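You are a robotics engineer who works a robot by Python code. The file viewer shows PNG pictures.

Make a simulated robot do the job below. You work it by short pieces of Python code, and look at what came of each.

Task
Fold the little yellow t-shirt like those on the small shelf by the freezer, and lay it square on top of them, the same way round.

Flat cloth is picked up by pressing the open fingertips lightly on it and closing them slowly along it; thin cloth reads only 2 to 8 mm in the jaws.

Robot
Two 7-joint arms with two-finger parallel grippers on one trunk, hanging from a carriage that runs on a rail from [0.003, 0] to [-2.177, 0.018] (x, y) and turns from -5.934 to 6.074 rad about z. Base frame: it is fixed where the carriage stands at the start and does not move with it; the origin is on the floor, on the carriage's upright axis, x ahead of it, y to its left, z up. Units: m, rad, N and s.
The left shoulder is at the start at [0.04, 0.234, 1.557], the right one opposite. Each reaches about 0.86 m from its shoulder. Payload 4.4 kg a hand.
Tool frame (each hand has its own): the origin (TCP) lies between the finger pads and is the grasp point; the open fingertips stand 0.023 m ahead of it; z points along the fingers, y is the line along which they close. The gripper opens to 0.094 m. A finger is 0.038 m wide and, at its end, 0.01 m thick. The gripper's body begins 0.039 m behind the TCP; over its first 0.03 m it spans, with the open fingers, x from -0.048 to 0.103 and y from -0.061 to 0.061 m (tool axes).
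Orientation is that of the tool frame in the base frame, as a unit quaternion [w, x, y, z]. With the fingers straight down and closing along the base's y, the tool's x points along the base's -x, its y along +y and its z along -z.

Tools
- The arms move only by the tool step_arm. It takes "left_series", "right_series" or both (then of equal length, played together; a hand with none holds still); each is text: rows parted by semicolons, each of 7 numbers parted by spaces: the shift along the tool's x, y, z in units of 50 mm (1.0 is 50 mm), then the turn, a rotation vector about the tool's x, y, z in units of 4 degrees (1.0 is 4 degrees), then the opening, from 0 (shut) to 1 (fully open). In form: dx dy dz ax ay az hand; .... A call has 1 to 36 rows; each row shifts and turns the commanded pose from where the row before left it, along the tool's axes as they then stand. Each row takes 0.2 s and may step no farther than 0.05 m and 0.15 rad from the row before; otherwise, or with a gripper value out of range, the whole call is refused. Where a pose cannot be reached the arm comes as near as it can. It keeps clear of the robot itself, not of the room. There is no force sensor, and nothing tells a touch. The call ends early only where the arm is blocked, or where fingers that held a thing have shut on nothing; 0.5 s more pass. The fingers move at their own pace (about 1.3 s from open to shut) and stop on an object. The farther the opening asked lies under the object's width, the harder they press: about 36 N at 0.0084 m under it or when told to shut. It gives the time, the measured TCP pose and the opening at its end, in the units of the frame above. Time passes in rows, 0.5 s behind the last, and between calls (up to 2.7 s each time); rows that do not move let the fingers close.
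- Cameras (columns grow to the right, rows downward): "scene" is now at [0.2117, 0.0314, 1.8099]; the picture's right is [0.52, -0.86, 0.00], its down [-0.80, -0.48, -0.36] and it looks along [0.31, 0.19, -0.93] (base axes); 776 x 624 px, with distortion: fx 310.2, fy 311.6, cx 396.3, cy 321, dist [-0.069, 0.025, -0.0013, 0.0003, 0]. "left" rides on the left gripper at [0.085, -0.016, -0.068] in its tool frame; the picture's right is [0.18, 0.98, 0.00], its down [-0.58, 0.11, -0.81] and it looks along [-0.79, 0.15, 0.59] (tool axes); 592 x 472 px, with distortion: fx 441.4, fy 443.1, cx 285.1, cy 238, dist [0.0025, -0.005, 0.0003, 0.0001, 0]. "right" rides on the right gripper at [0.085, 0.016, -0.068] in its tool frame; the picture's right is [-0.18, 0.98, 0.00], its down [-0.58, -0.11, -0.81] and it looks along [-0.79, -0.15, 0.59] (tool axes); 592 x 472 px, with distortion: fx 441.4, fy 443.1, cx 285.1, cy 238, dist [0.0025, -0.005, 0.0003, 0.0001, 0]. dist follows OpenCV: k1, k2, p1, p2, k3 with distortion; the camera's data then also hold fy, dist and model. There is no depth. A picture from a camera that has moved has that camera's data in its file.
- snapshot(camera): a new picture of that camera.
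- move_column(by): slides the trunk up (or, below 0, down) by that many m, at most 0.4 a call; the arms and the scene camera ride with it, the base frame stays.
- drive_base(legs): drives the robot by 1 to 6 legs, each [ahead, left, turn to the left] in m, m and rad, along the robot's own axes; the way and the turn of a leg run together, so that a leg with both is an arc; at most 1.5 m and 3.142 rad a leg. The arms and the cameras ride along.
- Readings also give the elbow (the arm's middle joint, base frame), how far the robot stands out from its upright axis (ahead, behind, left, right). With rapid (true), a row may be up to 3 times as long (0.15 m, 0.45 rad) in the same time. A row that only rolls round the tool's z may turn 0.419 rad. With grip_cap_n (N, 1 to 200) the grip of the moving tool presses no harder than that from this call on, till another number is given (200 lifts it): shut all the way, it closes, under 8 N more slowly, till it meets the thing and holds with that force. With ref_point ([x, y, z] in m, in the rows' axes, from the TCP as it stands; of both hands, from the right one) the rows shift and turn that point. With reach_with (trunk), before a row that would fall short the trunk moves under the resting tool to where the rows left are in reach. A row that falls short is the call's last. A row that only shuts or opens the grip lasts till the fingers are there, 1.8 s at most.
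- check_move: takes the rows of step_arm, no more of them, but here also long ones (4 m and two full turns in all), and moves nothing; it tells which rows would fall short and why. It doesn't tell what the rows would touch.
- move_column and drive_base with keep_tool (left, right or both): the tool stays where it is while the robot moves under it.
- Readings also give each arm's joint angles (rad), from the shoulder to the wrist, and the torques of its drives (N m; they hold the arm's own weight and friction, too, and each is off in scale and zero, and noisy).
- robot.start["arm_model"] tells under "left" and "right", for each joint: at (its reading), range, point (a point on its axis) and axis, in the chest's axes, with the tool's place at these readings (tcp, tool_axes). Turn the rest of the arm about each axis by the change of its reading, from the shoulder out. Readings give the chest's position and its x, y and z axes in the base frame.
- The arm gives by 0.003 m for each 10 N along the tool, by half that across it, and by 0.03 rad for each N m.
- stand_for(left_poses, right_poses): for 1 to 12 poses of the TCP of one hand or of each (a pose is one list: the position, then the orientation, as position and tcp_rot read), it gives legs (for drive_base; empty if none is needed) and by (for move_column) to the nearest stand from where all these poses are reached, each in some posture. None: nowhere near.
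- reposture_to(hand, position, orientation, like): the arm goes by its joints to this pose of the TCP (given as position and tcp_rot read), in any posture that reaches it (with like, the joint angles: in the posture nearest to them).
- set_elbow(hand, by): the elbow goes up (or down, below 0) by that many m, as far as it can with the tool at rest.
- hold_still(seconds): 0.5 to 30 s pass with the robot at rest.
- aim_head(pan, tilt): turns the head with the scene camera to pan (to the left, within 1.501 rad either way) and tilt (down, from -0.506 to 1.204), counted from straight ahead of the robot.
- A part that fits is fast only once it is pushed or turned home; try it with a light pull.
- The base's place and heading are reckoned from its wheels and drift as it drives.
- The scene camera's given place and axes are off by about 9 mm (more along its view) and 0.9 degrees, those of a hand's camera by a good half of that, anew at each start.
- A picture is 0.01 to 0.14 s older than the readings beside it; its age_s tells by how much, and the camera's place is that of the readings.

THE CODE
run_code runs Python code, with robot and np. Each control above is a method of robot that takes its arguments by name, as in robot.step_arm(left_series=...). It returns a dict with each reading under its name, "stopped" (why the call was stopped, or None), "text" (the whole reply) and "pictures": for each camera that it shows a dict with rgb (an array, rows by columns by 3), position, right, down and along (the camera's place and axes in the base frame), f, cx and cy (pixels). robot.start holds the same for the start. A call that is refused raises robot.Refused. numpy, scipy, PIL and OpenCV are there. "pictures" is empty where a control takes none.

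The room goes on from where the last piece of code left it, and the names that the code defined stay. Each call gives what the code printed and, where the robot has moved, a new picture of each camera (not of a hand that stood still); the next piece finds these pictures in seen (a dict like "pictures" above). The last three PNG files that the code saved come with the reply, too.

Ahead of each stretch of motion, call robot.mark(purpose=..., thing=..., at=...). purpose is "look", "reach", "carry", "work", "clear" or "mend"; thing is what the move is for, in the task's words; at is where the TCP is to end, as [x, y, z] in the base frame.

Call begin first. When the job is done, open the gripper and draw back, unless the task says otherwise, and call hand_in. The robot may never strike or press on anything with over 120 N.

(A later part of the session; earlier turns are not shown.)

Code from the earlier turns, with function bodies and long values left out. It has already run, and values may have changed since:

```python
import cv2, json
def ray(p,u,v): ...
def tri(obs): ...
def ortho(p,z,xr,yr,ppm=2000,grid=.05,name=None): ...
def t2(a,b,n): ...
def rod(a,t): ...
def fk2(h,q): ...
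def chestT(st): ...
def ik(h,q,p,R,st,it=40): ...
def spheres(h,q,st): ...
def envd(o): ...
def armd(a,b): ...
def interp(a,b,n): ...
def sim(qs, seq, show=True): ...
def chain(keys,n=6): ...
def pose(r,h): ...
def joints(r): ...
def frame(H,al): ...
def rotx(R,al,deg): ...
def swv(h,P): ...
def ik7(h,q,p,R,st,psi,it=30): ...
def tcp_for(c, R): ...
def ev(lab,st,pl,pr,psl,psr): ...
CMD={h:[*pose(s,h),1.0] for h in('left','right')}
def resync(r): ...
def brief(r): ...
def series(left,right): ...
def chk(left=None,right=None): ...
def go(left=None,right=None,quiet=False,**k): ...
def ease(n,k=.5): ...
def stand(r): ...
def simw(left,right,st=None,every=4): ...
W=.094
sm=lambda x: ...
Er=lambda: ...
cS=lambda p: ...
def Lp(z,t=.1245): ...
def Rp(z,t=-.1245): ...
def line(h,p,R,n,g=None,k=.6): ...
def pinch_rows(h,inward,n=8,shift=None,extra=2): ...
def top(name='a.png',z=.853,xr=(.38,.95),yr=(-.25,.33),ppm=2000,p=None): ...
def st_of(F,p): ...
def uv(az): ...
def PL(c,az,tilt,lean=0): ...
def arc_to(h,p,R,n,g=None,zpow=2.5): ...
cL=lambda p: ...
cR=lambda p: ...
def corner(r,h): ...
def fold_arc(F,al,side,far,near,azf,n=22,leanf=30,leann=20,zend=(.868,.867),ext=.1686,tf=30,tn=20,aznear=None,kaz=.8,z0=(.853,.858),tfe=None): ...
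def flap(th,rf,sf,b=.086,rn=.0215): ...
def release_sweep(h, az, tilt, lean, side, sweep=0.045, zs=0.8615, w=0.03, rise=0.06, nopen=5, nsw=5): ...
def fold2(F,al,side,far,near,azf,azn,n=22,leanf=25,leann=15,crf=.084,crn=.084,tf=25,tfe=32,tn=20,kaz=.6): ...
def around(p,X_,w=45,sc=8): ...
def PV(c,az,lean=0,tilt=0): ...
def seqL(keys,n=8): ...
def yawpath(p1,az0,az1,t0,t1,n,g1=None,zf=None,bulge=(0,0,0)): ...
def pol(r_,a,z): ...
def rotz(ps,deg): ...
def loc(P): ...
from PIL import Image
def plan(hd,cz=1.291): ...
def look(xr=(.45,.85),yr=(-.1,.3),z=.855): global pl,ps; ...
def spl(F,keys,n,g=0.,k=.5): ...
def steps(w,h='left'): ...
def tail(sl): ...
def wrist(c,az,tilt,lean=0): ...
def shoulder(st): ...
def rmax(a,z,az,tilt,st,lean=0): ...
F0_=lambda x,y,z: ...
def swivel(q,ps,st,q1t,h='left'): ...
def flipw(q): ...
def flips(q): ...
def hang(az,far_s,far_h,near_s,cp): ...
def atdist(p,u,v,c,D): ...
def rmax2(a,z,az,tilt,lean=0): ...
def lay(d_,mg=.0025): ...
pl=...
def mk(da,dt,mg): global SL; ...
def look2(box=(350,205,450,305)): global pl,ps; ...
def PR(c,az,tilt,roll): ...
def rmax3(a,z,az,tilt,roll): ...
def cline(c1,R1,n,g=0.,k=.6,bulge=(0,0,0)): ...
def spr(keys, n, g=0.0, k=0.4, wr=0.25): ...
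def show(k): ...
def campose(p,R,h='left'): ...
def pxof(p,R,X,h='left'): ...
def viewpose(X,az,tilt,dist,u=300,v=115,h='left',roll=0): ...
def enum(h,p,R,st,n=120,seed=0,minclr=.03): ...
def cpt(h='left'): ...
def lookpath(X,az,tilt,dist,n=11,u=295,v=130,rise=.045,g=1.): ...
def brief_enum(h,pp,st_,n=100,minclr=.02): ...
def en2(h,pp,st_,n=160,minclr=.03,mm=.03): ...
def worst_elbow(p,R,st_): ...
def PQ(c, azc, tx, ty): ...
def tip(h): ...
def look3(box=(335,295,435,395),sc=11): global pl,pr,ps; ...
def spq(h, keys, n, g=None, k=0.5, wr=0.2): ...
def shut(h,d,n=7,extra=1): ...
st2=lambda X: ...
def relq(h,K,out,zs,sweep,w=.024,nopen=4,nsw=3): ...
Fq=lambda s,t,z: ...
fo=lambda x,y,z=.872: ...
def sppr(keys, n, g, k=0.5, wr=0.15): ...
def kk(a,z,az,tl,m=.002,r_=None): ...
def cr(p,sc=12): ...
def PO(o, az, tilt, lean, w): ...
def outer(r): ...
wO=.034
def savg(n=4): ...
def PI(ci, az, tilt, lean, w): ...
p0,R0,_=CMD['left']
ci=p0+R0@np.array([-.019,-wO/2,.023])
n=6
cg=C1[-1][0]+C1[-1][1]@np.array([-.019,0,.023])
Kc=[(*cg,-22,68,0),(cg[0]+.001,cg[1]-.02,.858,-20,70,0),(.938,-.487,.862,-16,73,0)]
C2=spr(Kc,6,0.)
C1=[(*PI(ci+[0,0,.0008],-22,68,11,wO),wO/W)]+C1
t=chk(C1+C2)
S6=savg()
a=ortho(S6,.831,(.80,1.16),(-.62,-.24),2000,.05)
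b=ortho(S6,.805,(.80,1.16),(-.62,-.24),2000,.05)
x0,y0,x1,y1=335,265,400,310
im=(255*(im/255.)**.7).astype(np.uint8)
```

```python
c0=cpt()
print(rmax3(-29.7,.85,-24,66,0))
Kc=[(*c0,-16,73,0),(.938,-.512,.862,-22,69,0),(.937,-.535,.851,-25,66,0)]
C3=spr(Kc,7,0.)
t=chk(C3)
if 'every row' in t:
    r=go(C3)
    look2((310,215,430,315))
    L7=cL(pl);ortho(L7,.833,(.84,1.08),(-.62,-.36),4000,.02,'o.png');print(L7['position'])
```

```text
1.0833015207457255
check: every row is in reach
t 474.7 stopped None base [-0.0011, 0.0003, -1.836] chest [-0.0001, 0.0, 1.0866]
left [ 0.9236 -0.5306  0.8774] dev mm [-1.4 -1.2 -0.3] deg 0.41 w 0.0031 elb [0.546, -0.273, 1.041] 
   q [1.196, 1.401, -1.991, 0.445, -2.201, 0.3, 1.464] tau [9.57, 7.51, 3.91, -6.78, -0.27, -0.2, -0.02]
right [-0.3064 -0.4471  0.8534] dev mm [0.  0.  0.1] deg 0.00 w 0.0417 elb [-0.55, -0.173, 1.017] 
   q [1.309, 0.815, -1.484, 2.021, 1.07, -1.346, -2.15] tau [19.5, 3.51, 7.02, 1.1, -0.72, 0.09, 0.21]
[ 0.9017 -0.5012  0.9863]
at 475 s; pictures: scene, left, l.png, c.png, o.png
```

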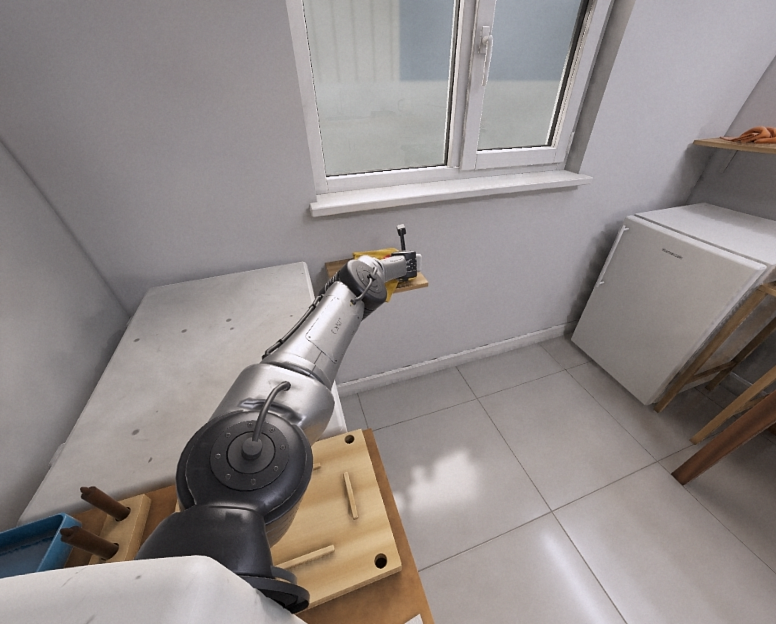

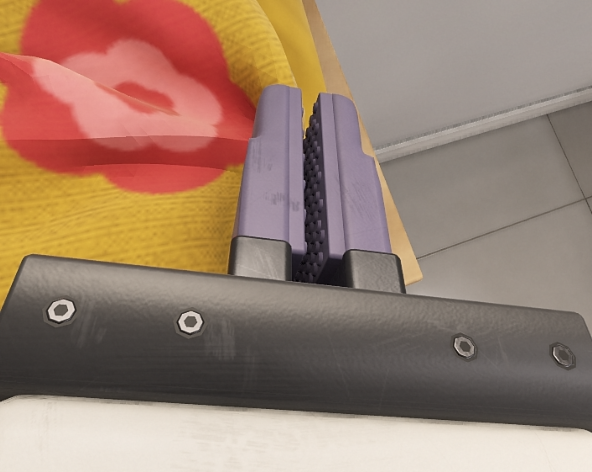

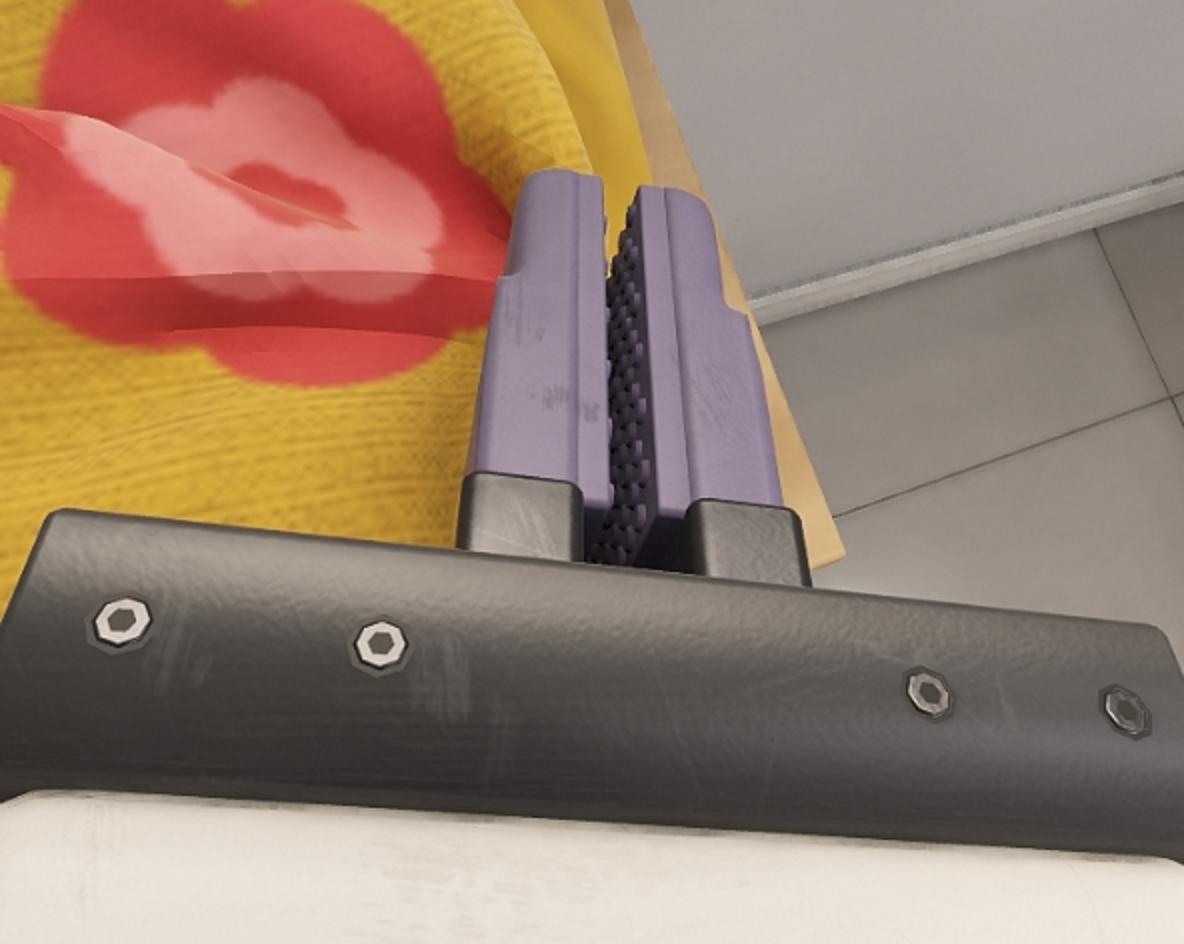

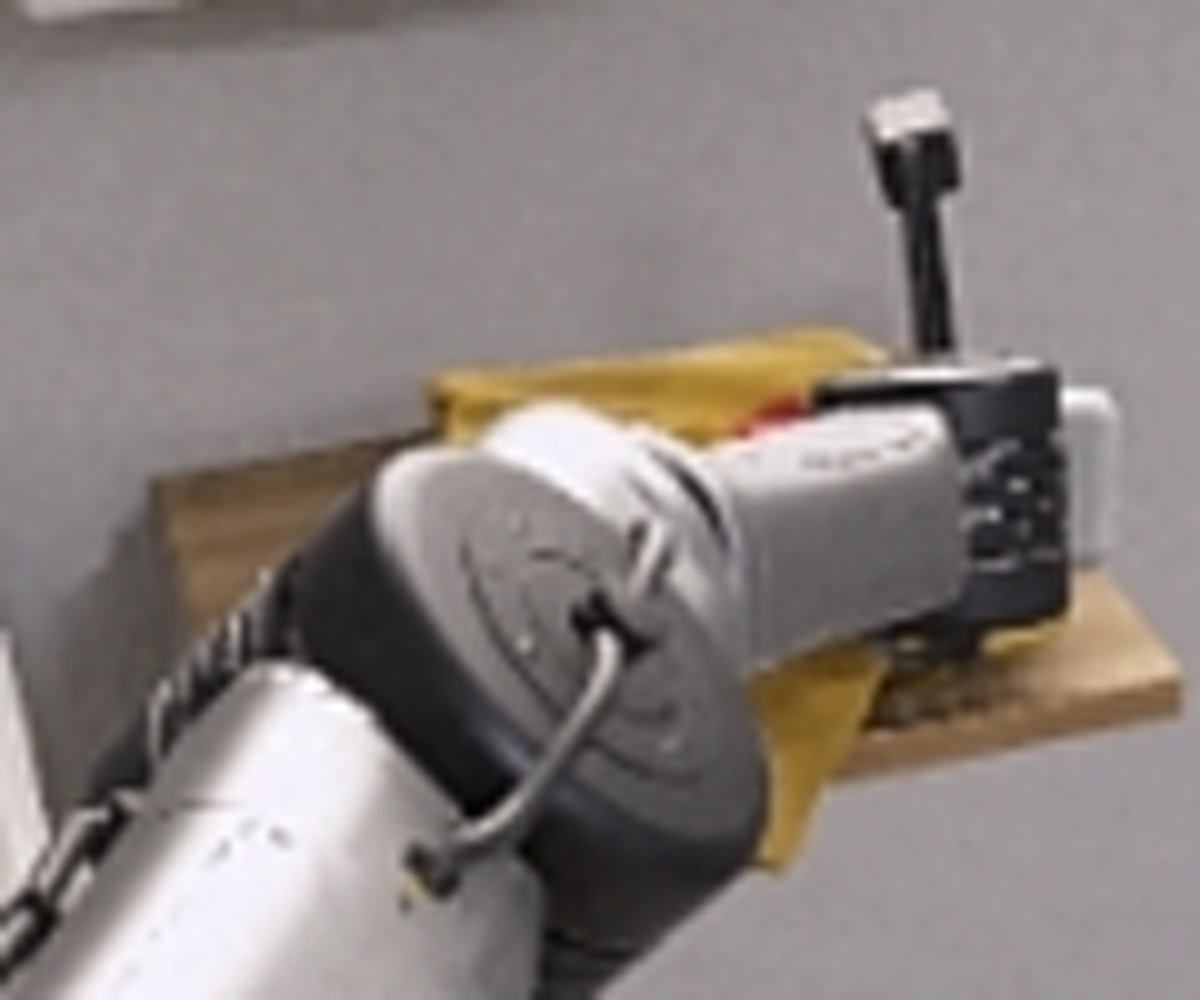

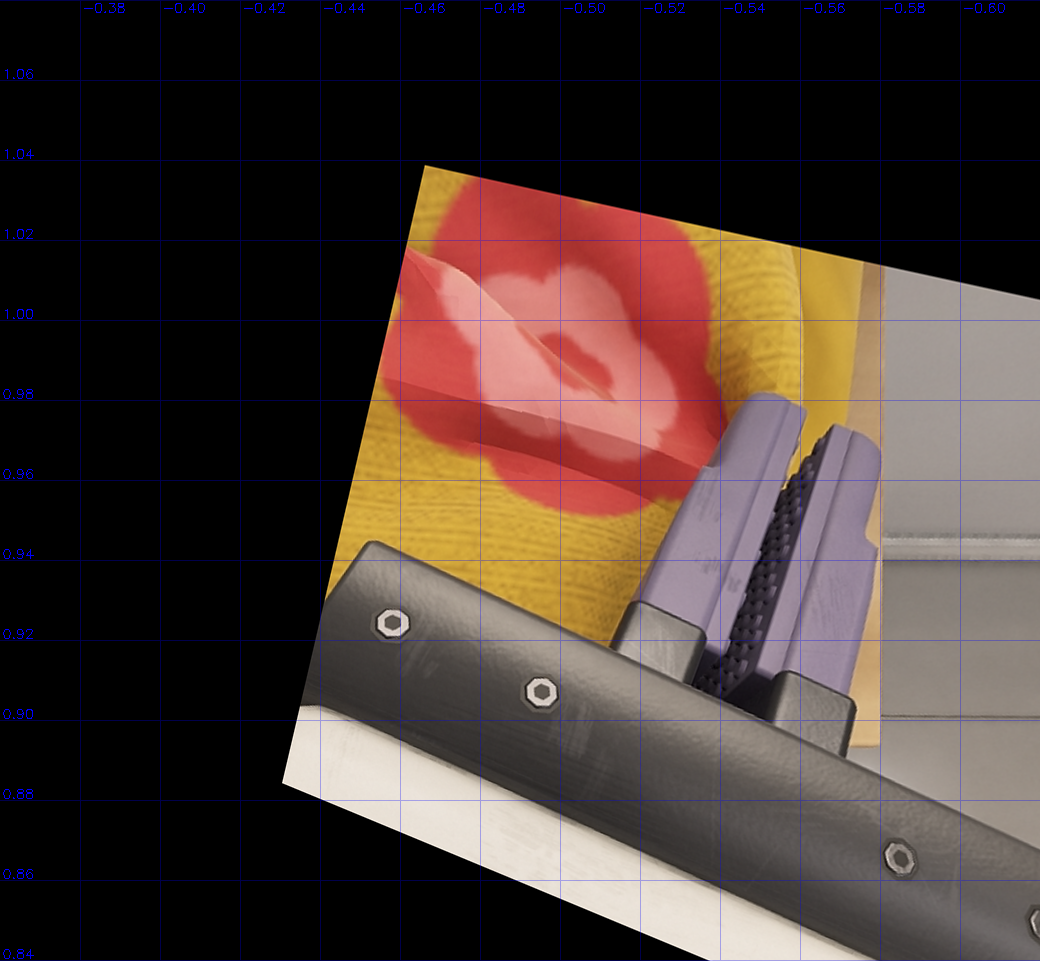

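```python
S7=savg()
a=ortho(S7,.855,(.74,1.12),(-.62,-.24),2000,.05)
Image.fromarray(a).save('o2.png')
x0,y0,x1,y1=345,240,425,312
im=cv2.resize(S7['rgb'][y0:y1,x0:x1],None,fx=15,fy=15,interpolation=cv2.INTER_LANCZOS4)
im=(255*(im/255.)**.8).astype(np.uint8);Image.fromarray(im).save('c.png')
for u,v in ((388,302),(393,292),(398.5,281)):
    o,d=ray(S7,u,v)
    print([(o+d*(x-o[0])/d[0]).round(3) for x in (.87,.89)])
print(CMD['right'])
```

```text
[array([ 0.87 , -0.446,  0.762]), array([ 0.89 , -0.452,  0.747])]
[array([ 0.87 , -0.464,  0.798]), array([ 0.89 , -0.471,  0.784])]
[array([ 0.87 , -0.484,  0.836]), array([ 0.89 , -0.491,  0.823])]
[array([-0.3064, -0.4471,  0.8533]), array([[-0.02  , -0.9998, -0.0007],
       [-0.9363,  0.019 , -0.3506],
       [ 0.3505, -0.0063, -0.9365]]), np.float64(0.4531914893617021)]
at 475 s; pictures: o2.png, c.png
```

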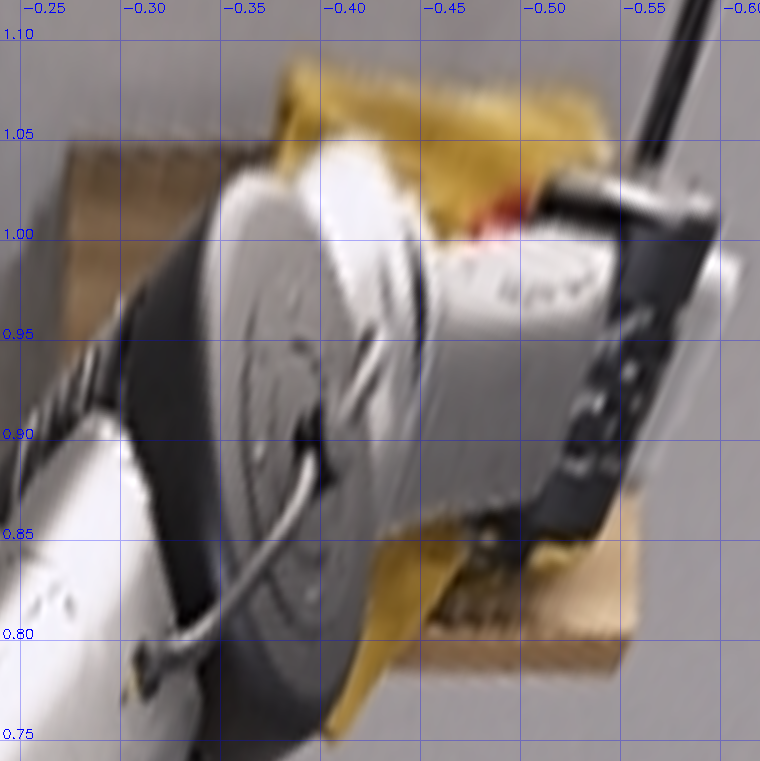

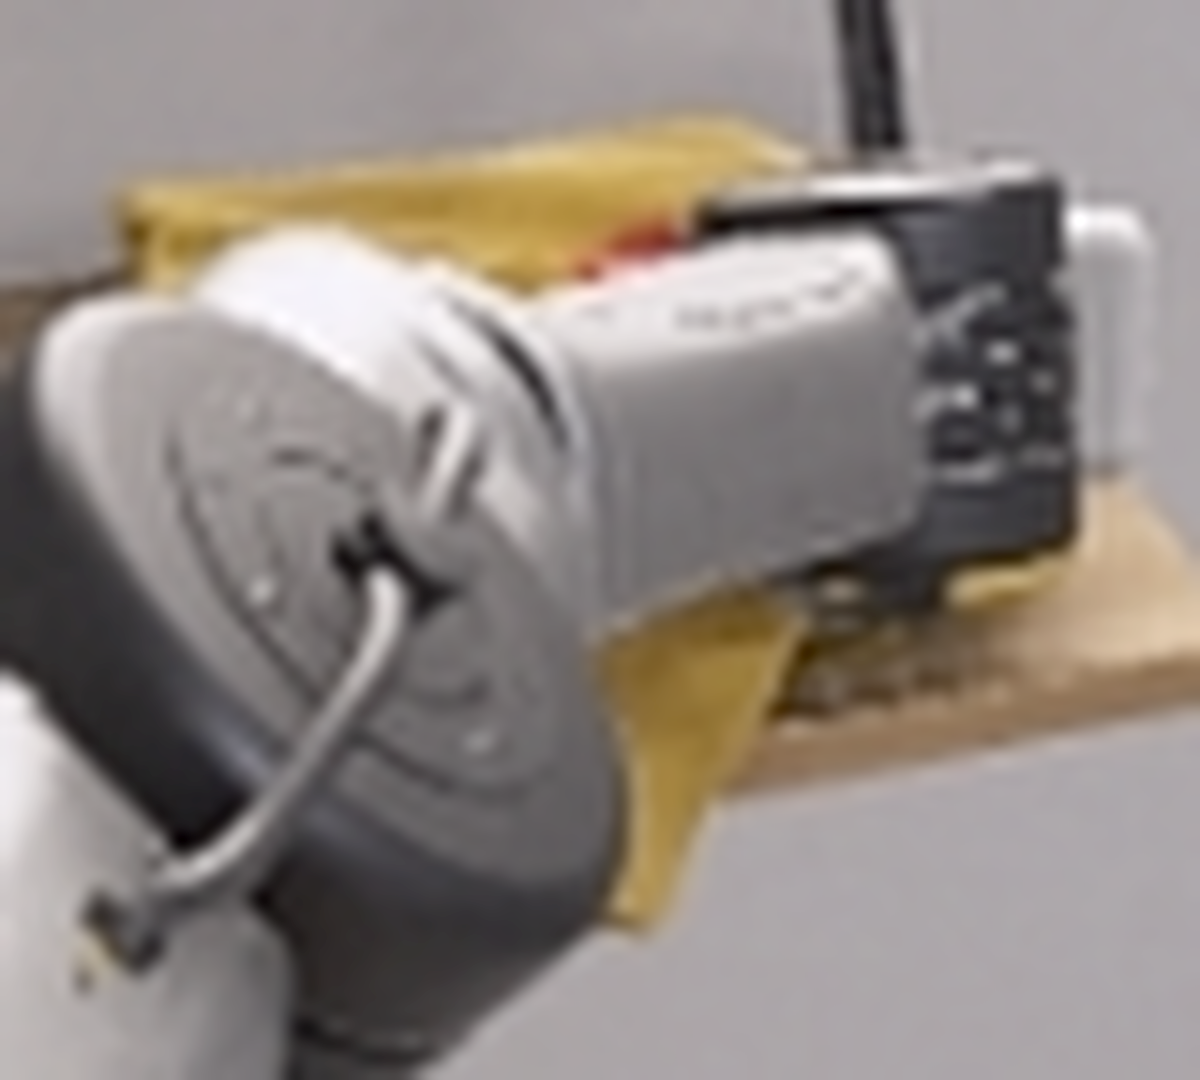

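```python
p0,R0,_=CMD['left'];ci=p0+R0@np.array([-.019,-.0015,.023])
Rl=[]
for i in range(1,5):
    fs=np.clip((i-1)/3,0,1);w_=.003+.03*fs
    Rl.append((*PI(ci+[0,0,-.002*fs],-25,66,0,w_),min(1,i/4*1.25)*.033/W))
cR_=Rl[-1][0]+Rl[-1][1]@np.array([-.019,0,.023]);print(cR_)
pv,Rv=viewpose([.93,-.45,.825],-8,86,.30,u=295,v=125);cv_=pv+Rv@np.array([-.019,0,.023]);print(pv,cv_)
V=spr([(*cR_,-25,66,0),(cR_[0]-.006,cR_[1],.885,-24,67,0),(.88,-.52,.915,-18,74,0),(*cv_,-8,86,0)],12,.033/W)
V=[(p,R,.033/W+(1-.033/W)*np.clip((i-2)/6,0,1)) for i,(p,R,g) in enumerate(V)]
t=chk(Rl+V);simw(Rl+V,None,every=3)
```

```text
[ 0.9307 -0.5486  0.849 ]
[ 0.7787 -0.4025  0.9369] [ 0.8001 -0.4055  0.9163]
check: every row is in reach
0       err 0.000 0.000 arms 0.345 L table 0.101 R table 0.055 elb [ 0.55 -0.27  1.04] [-0.55 -0.17  1.02] [ 1.2  1.4 -2.   0.4 -2.2  0.3  1.5] [ 1.3  0.8 -1.5  2.   1.1 -1.3 -2.2]
3       err 0.000 0.000 arms 0.345 L table 0.095 R table 0.055 elb [ 0.54 -0.29  1.03] [-0.55 -0.17  1.02] [ 1.2  1.4 -2.   0.4 -2.1  0.3  1.4] [ 1.3  0.8 -1.5  2.   1.1 -1.3 -2.2]
6       err 0.000 0.000 arms 0.345 L table 0.118 R table 0.055 elb [ 0.56 -0.24  1.07] [-0.55 -0.17  1.02] [ 1.4  1.5 -1.9  0.7 -2.5  0.5  1.5] [ 1.3  0.8 -1.5  2.   1.1 -1.3 -2.2]
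9       err 0.000 0.000 arms 0.345 L table 0.125 R table 0.055 elb [ 0.58 -0.19  1.11] [-0.55 -0.17  1.02] [ 0.7  1.7 -1.3  1.2 -2.8  0.9  2. ] [ 1.3  0.8 -1.5  2.   1.1 -1.3 -2.2]
12      err 0.000 0.000 arms 0.345 L table 0.125 R table 0.055 elb [ 0.57 -0.19  1.18] [-0.55 -0.17  1.02] [ 0.3  1.9 -1.1  1.5 -2.8  1.2  2.3] [ 1.3  0.8 -1.5  2.   1.1 -1.3 -2.2]
15      err 0.000 0.000 arms 0.345 L table 0.125 R table 0.055 elb [ 0.56 -0.18  1.2 ] [-0.55 -0.17  1.02] [ 0.2  2.  -1.2  1.7 -2.8  1.3  2.5] [ 1.3  0.8 -1.5  2.   1.1 -1.3 -2.2]
worst [0.0002 0.    ] [0.3447 0.0955 0.0549]
at 475 s; pictures: scene
```

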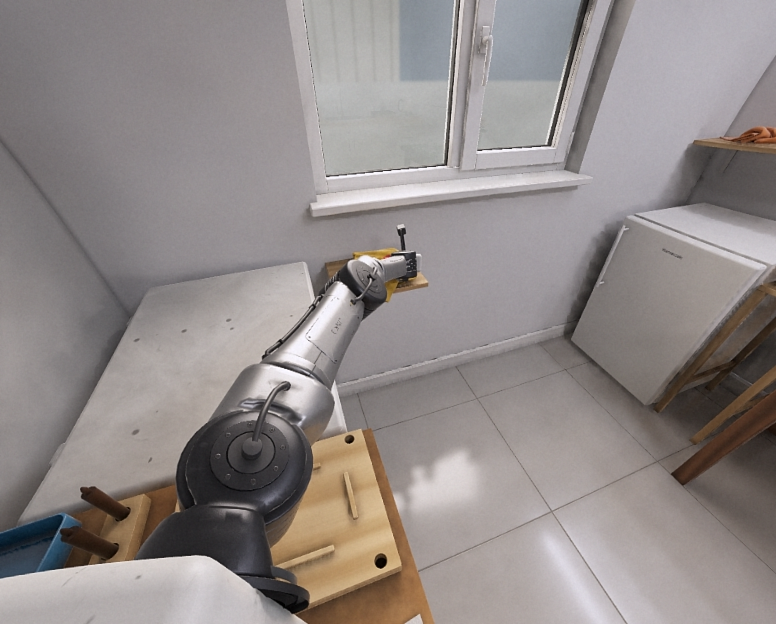

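```python
robot.mark(purpose='mend',thing='little yellow t-shirt',at=[float(v) for v in V[-1][0]])
r=go(Rl+V)
look2((310,215,430,315))
L8=cL(pl);ortho(L8,.845,(.80,1.12),(-.62,-.28),3000,.02,'o.png');print(L8['position'])
```

```text
t 479.6 stopped None base [-0.001, 0.0002, -1.836] chest [-0.0, -0.0001, 1.0865]
left [ 0.7777 -0.4029  0.9368] dev mm [-1.  -0.4 -0.1] deg 0.33 w 0.0941 elb [0.565, -0.178, 1.2] 
   q [0.237, 1.957, -1.208, 1.705, -2.864, 1.361, 2.508] tau [3.77, 16.43, 6.84, -4.91, -0.47, 1.0, -0.04]
right [-0.3063 -0.4471  0.8533] dev mm [0.1 0.  0. ] deg 0.00 w 0.0417 elb [-0.55, -0.173, 1.018] 
   q [1.314, 0.815, -1.491, 2.021, 1.073, -1.342, -2.149] tau [20.3, 3.7, 7.56, 1.49, -0.71, 0.07, 0.16]
[ 0.713  -0.3756  1.0275]
at 480 s; pictures: scene, left, l.png, c.png, o.png
```

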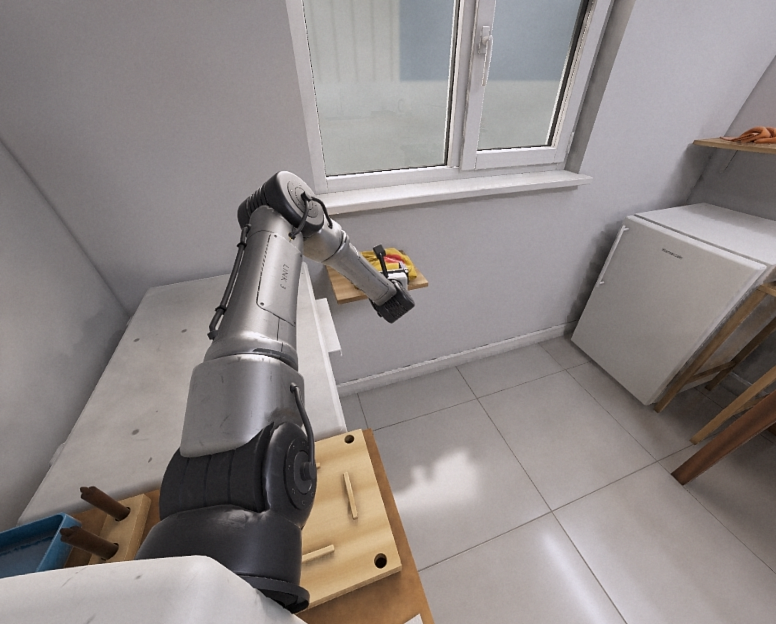

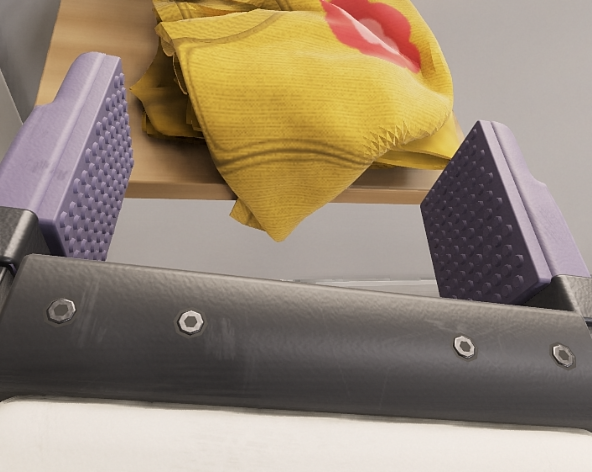

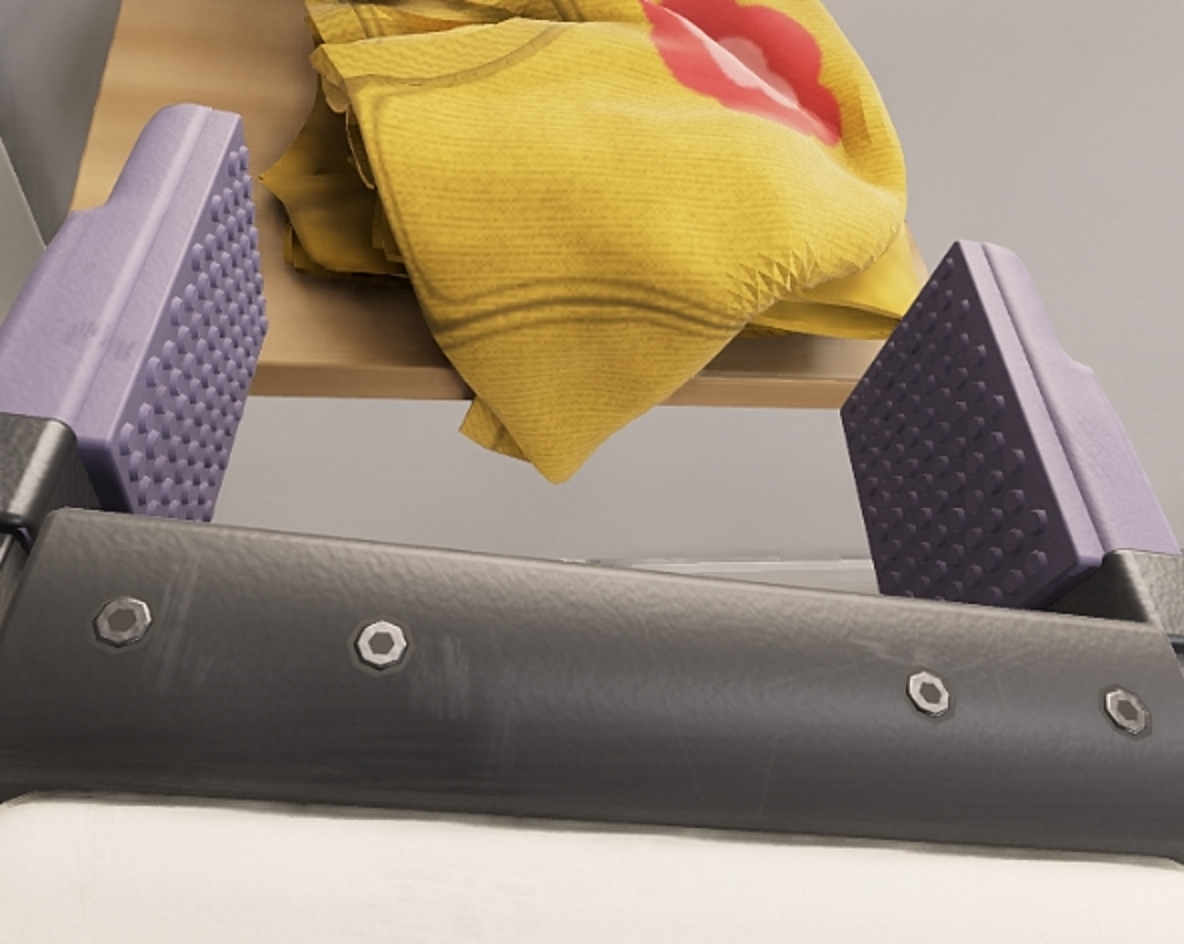

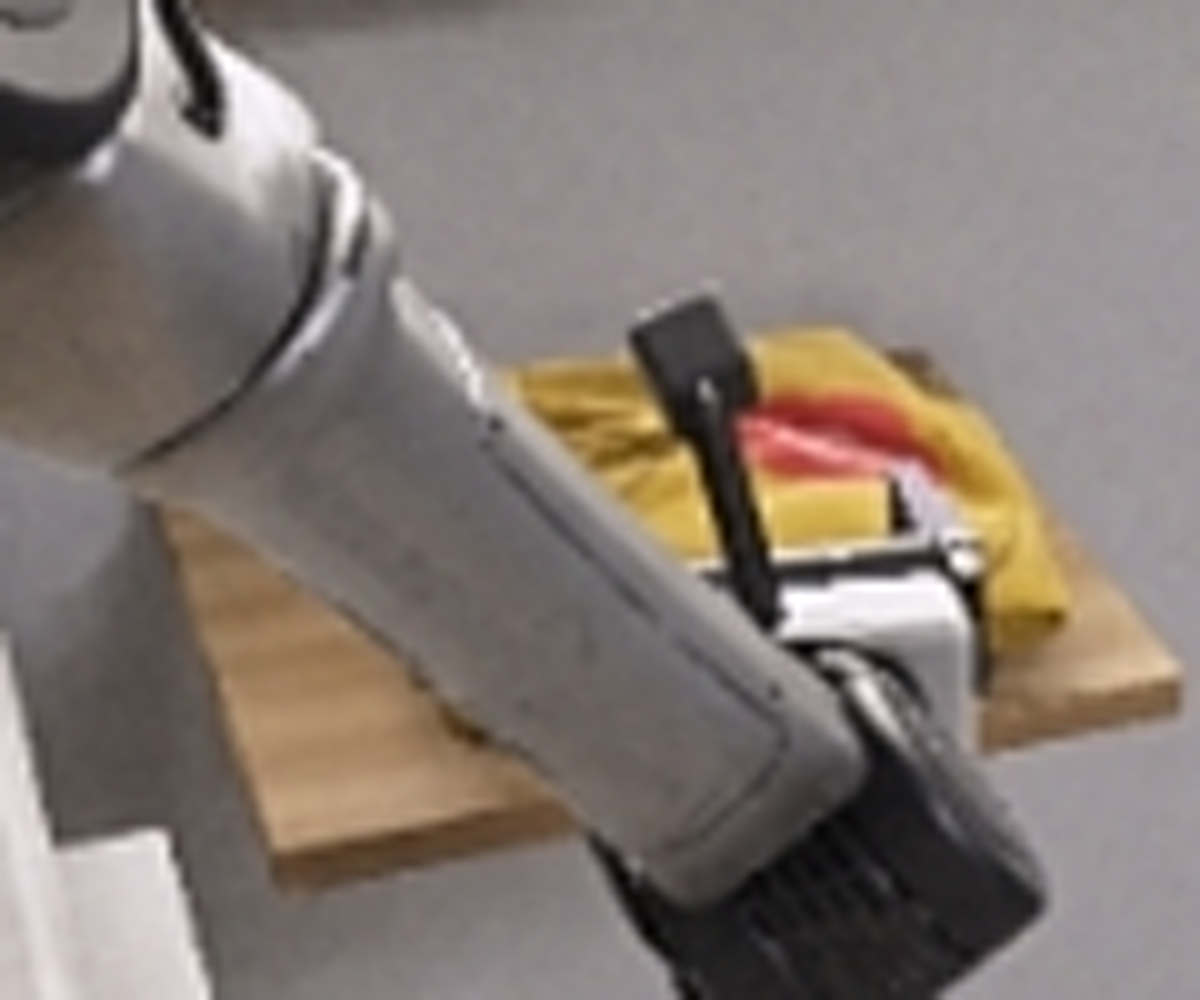

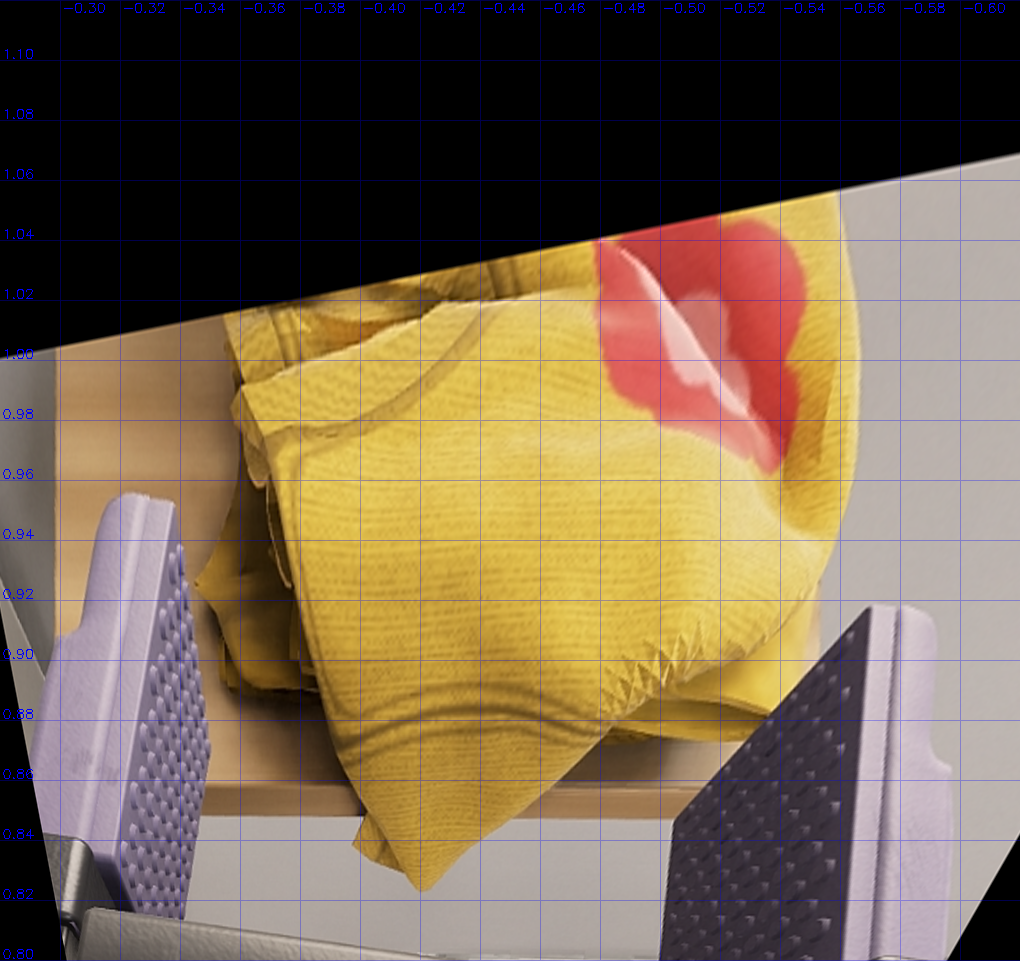

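```python
pv,Rv=viewpose([.995,-.45,.86],-10,72,.31,u=295,v=120);cv2_=pv+Rv@np.array([-.019,0,.023]);print(pv,cv2_)
V2=spr([(*cv_,-8,86,0),(*cv2_,-10,72,0)],6,1.)
t=chk(V2)
if 'every row' in t:
    robot.mark(purpose='mend',thing='little yellow t-shirt',at=[.90,-.385,.87])
    r=go(V2)
    look2((310,215,430,315))
    L9=cL(pl);ortho(L9,.86,(.84,1.14),(-.62,-.28),3000,.02,'o.png');print(L9['position'])
```

```text
[ 0.8688 -0.4005  1.0129] [ 0.8845 -0.4032  0.9878]
check: every row is in reach
t 481.4 stopped None base [-0.0011, 0.0003, -1.836] chest [-0.0001, 0.0, 1.0866]
left [ 0.8676 -0.4027  1.0136] dev mm [-1.2 -2.2  0.7] deg 0.17 w 0.0941 elb [0.552, -0.158, 1.244] 
   q [0.269, 2.091, -1.208, 1.424, -2.539, 0.798, 2.185] tau [2.6, 17.52, 6.49, -6.76, -0.49, 0.79, -0.05]
right [-0.3065 -0.4471  0.8533] dev mm [-0.1  0.   0. ] deg 0.00 w 0.0417 elb [-0.55, -0.173, 1.018] 
   q [1.314, 0.815, -1.491, 2.021, 1.073, -1.342, -2.149] tau [20.23, 3.48, 7.31, 1.15, -0.76, 0.05, 0.24]
[ 0.8279 -0.3779  1.1184]
at 481 s; pictures: scene, left, l.png, c.png, o.png
```

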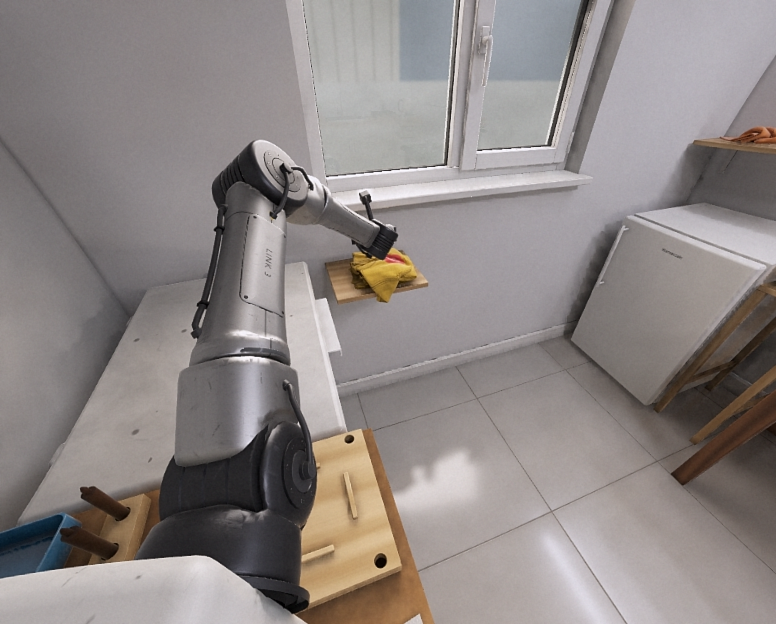

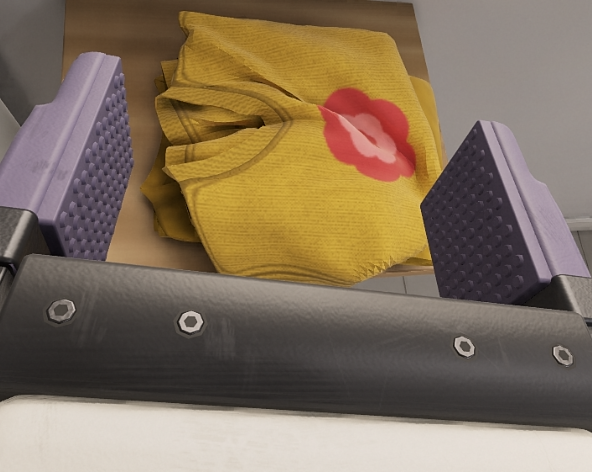

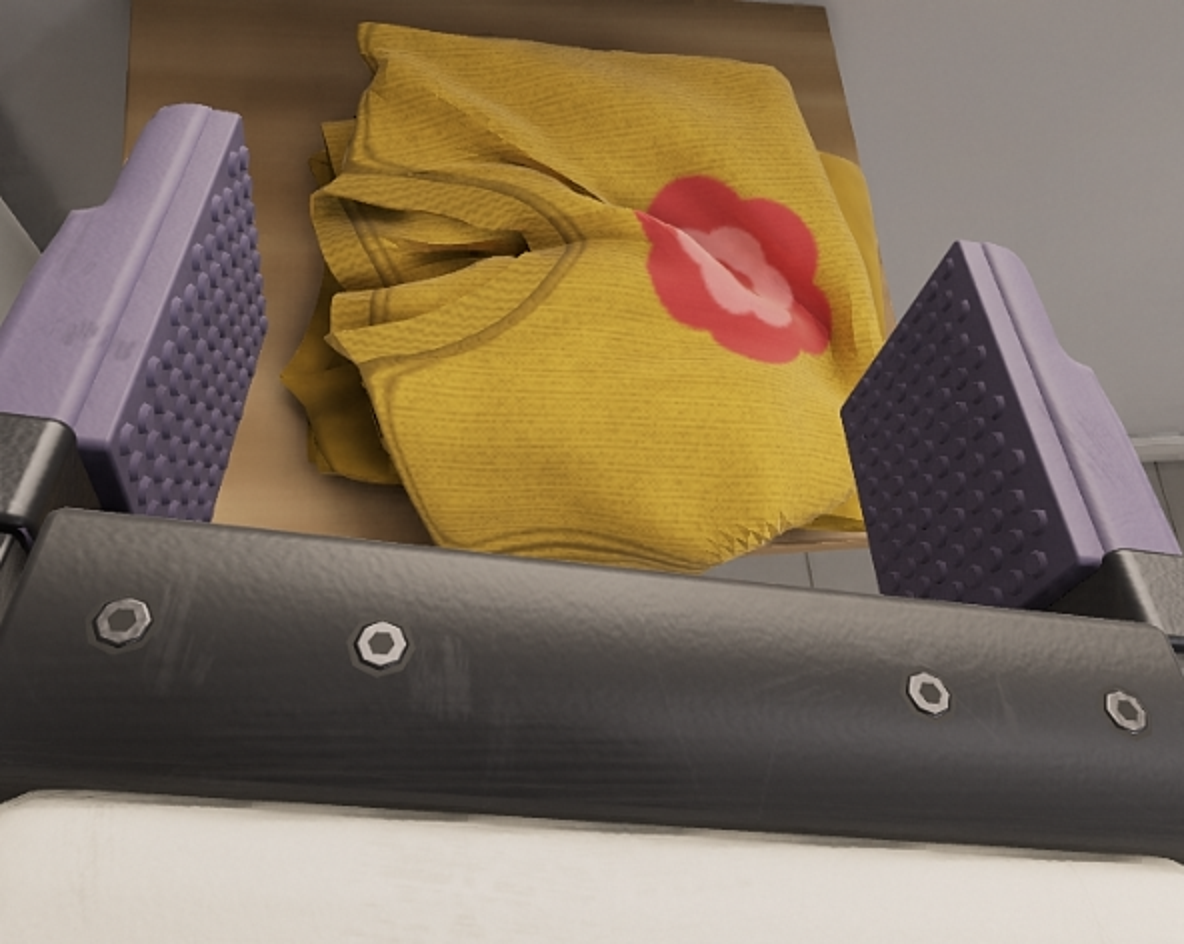

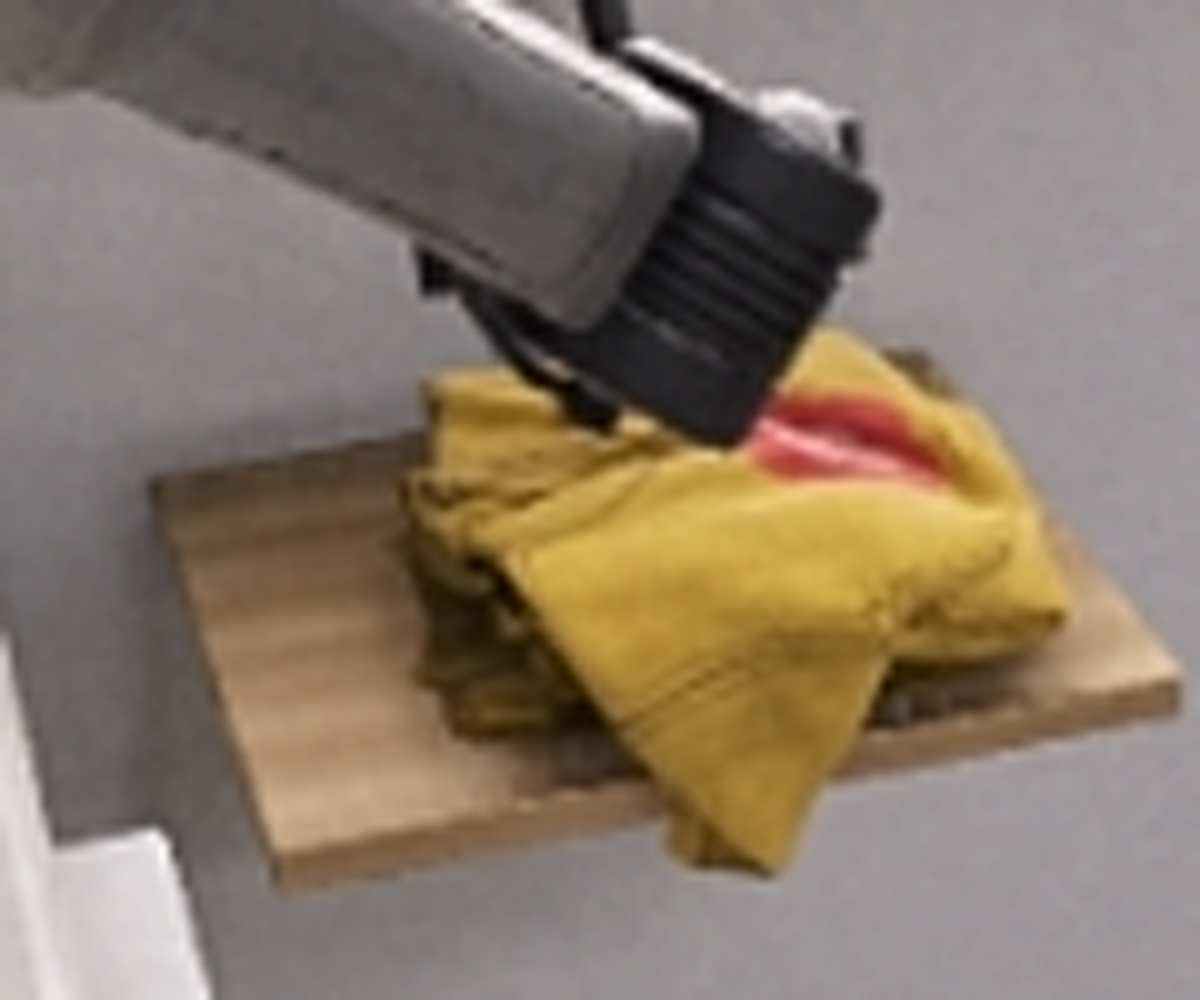

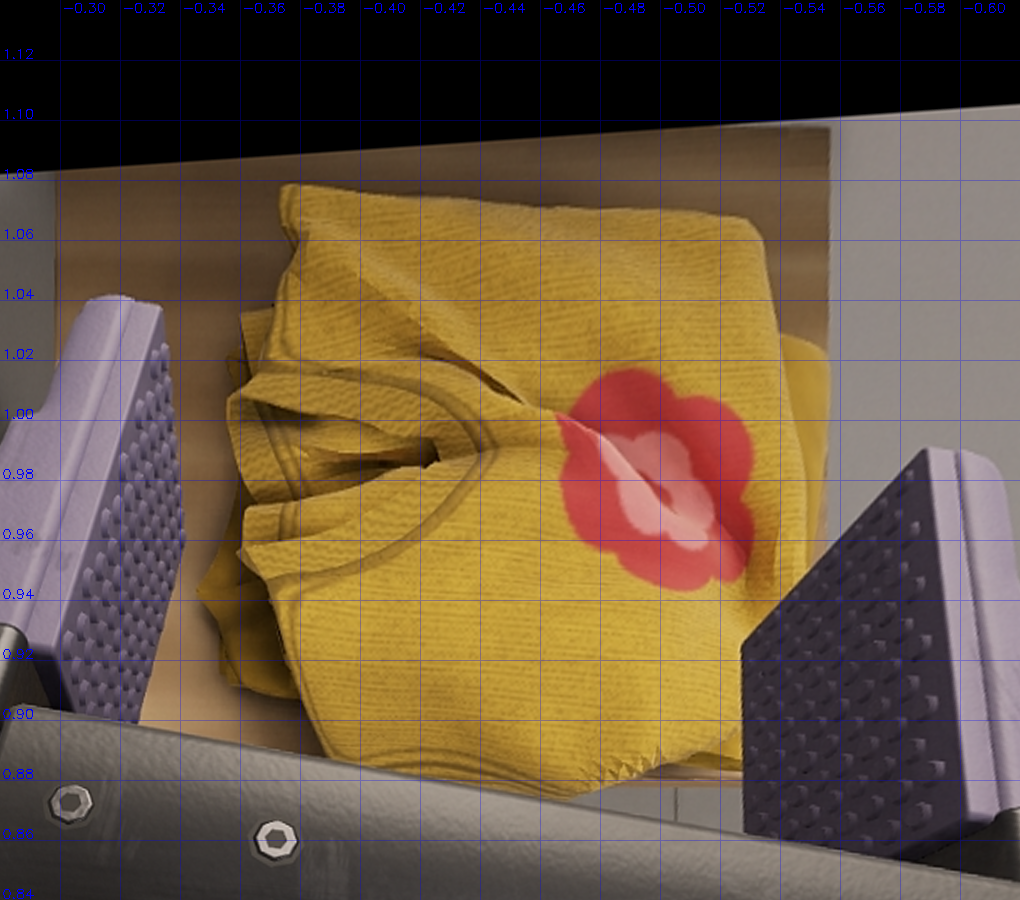

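```python
def sweep(Pa,Pb,xr,yr,zs,ppm=1500,win=15):
    best=None
    for z in zs:
        a=ortho(Pa,z,xr,yr,ppm,0).astype(np.float32).mean(2);b=ortho(Pb,z,xr,yr,ppm,0).astype(np.float32).mean(2)
        ok=(a>0)&(b>0)
        a=cv2.GaussianBlur(a,(0,0),.8)-cv2.GaussianBlur(a,(0,0),4);b=cv2.GaussianBlur(b,(0,0),.8)-cv2.GaussianBlur(b,(0,0),4)
        f=lambda m:cv2.GaussianBlur(m,(0,0),win/3)
        n=f(a*b)/np.sqrt(f(a*a)*f(b*b)+1e-6)*ok
        if best is None: best=n;zb=np.full(n.shape,z)
        else: m=n>best;best[m]=n[m];zb[m]=z
    return zb,best
xr,yr=(.85,1.04),(-.58,-.33)
zb,nc=sweep(L8,L9,xr,yr,np.arange(.79,.90,.0007))
print('      '+' '.join('%6.2f'%y for y in np.arange(-.36,-.57,-.02)))
for x in np.arange(1.01,.865,-.01):
    i=int((xr[1]-x)*1500)
    print('%.2f '%x,' '.join(('%6.3f'%zb[i,int((yr[1]-y)*1500)] if nc[i,int((yr[1]-y)*1500)]>.55 else '     .') for y in np.arange(-.36,-.57,-.02)))
S9=savg()
h=lambda u,v:((u+.5)/2-.5,(v+.5)/2-.5)
s=lambda u,v:(310+(u+.5)/10-.5,215+(v+.5)/10-.5)
pts={'neck':[(L8,*h(311,55)),(L9,*h(330,335))],'collar':[(L8,*h(343,88)),(L9,*h(358,368))],
 'armhole':[(L8,*h(440,347)),(S9,*s(615,725))],'tip':[(L8,*h(557,484)),(S9,*s(775,875))],'cuff':[(L8,*h(460,432)),(S9,*s(668,850))],
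 'diag':[(L8,*h(742,322)),(S9,*s(880,628))],'diag2':[(L8,*h(742,322)),(L9,*h(703,568))],'botneck':[(L8,*h(260,178)),(L9,*h(281,380))],'botsh':[(L8,*h(287,262)),(L9,*h(312,462))]}
for k,v in pts.items():
    X,e=tri(v);print(k,X.round(4),np.round(e,4))
im=cv2.resize(L8['rgb'][0:260,120:330],None,fx=4,fy=4,interpolation=cv2.INTER_LANCZOS4);Image.fromarray((255*(im/255.)**.75).astype(np.uint8)).save('o.png')
x0,y0,x1,y1=345,245,425,310
im=cv2.resize(S9['rgb'][y0:y1,x0:x1],None,fx=15,fy=15,interpolation=cv2.INTER_LANCZOS4);Image.fromarray((255*(im/255.)**.8).astype(np.uint8)).save('c.png')
```

```text
-0.36  -0.38  -0.40  -0.42  -0.44  -0.46  -0.48  -0.50  -0.52  -0.54  -0.56
1.01       .      .      .      .      .      .      .      .      .      .      .
1.00   0.853  0.856      .      .      .      .      .  0.861  0.846  0.868      .
0.99   0.854  0.858  0.860      .  0.866      .  0.871      .  0.869  0.867      .
0.98   0.855      .      .      .      .  0.868  0.871      .  0.859  0.867      .
0.97   0.858  0.862  0.864  0.878      .  0.872  0.871  0.867  0.859  0.867      .
0.96       .  0.878      .  0.870      .  0.871  0.871  0.866      .  0.866      .
0.95   0.815  0.874  0.867  0.868  0.867  0.866  0.866  0.866      .  0.866      .
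0.94   0.811  0.865  0.864  0.865      .  0.868      .      .      .      .      .
0.93   0.812  0.861  0.891  0.864  0.866      .  0.871      .      .      .      .
0.92   0.802  0.857      .      .      .      .  0.871      .      .      .      .
0.91       .  0.846      .      .      .      .      .      .      .      .      .
0.90   0.866  0.790      .      .      .  0.861      .      .      .      .      .
0.89       .      .      .      .      .      .      .      .  0.823      .      .
0.88       .      .      .      .  0.858      .  0.795  0.803      .      .  0.839
0.87       .      .      .      .      .      .      .  0.803  0.809      .      .
neck [ 0.9537 -0.3602  0.866 ] [0.0007 0.0007]
collar [ 0.9437 -0.3686  0.8634] [0.0002 0.0002]
armhole [ 0.8813 -0.3948  0.8261] [0.001 0.001]
tip [ 0.8741 -0.4427  0.7594] [0.001 0.001]
cuff [ 0.8897 -0.4088  0.7683] [0.0021 0.0021]
diag [ 0.8789 -0.4836  0.8442] [0.0006 0.0006]
diag2 [ 0.8767 -0.4783  0.8463] [0.003 0.003]
botneck [ 0.9628 -0.3398  0.8127] [0. 0.]
botsh [ 0.9347 -0.3489  0.8027] [0. 0.]
at 481 s; pictures: o.png, c.png
```

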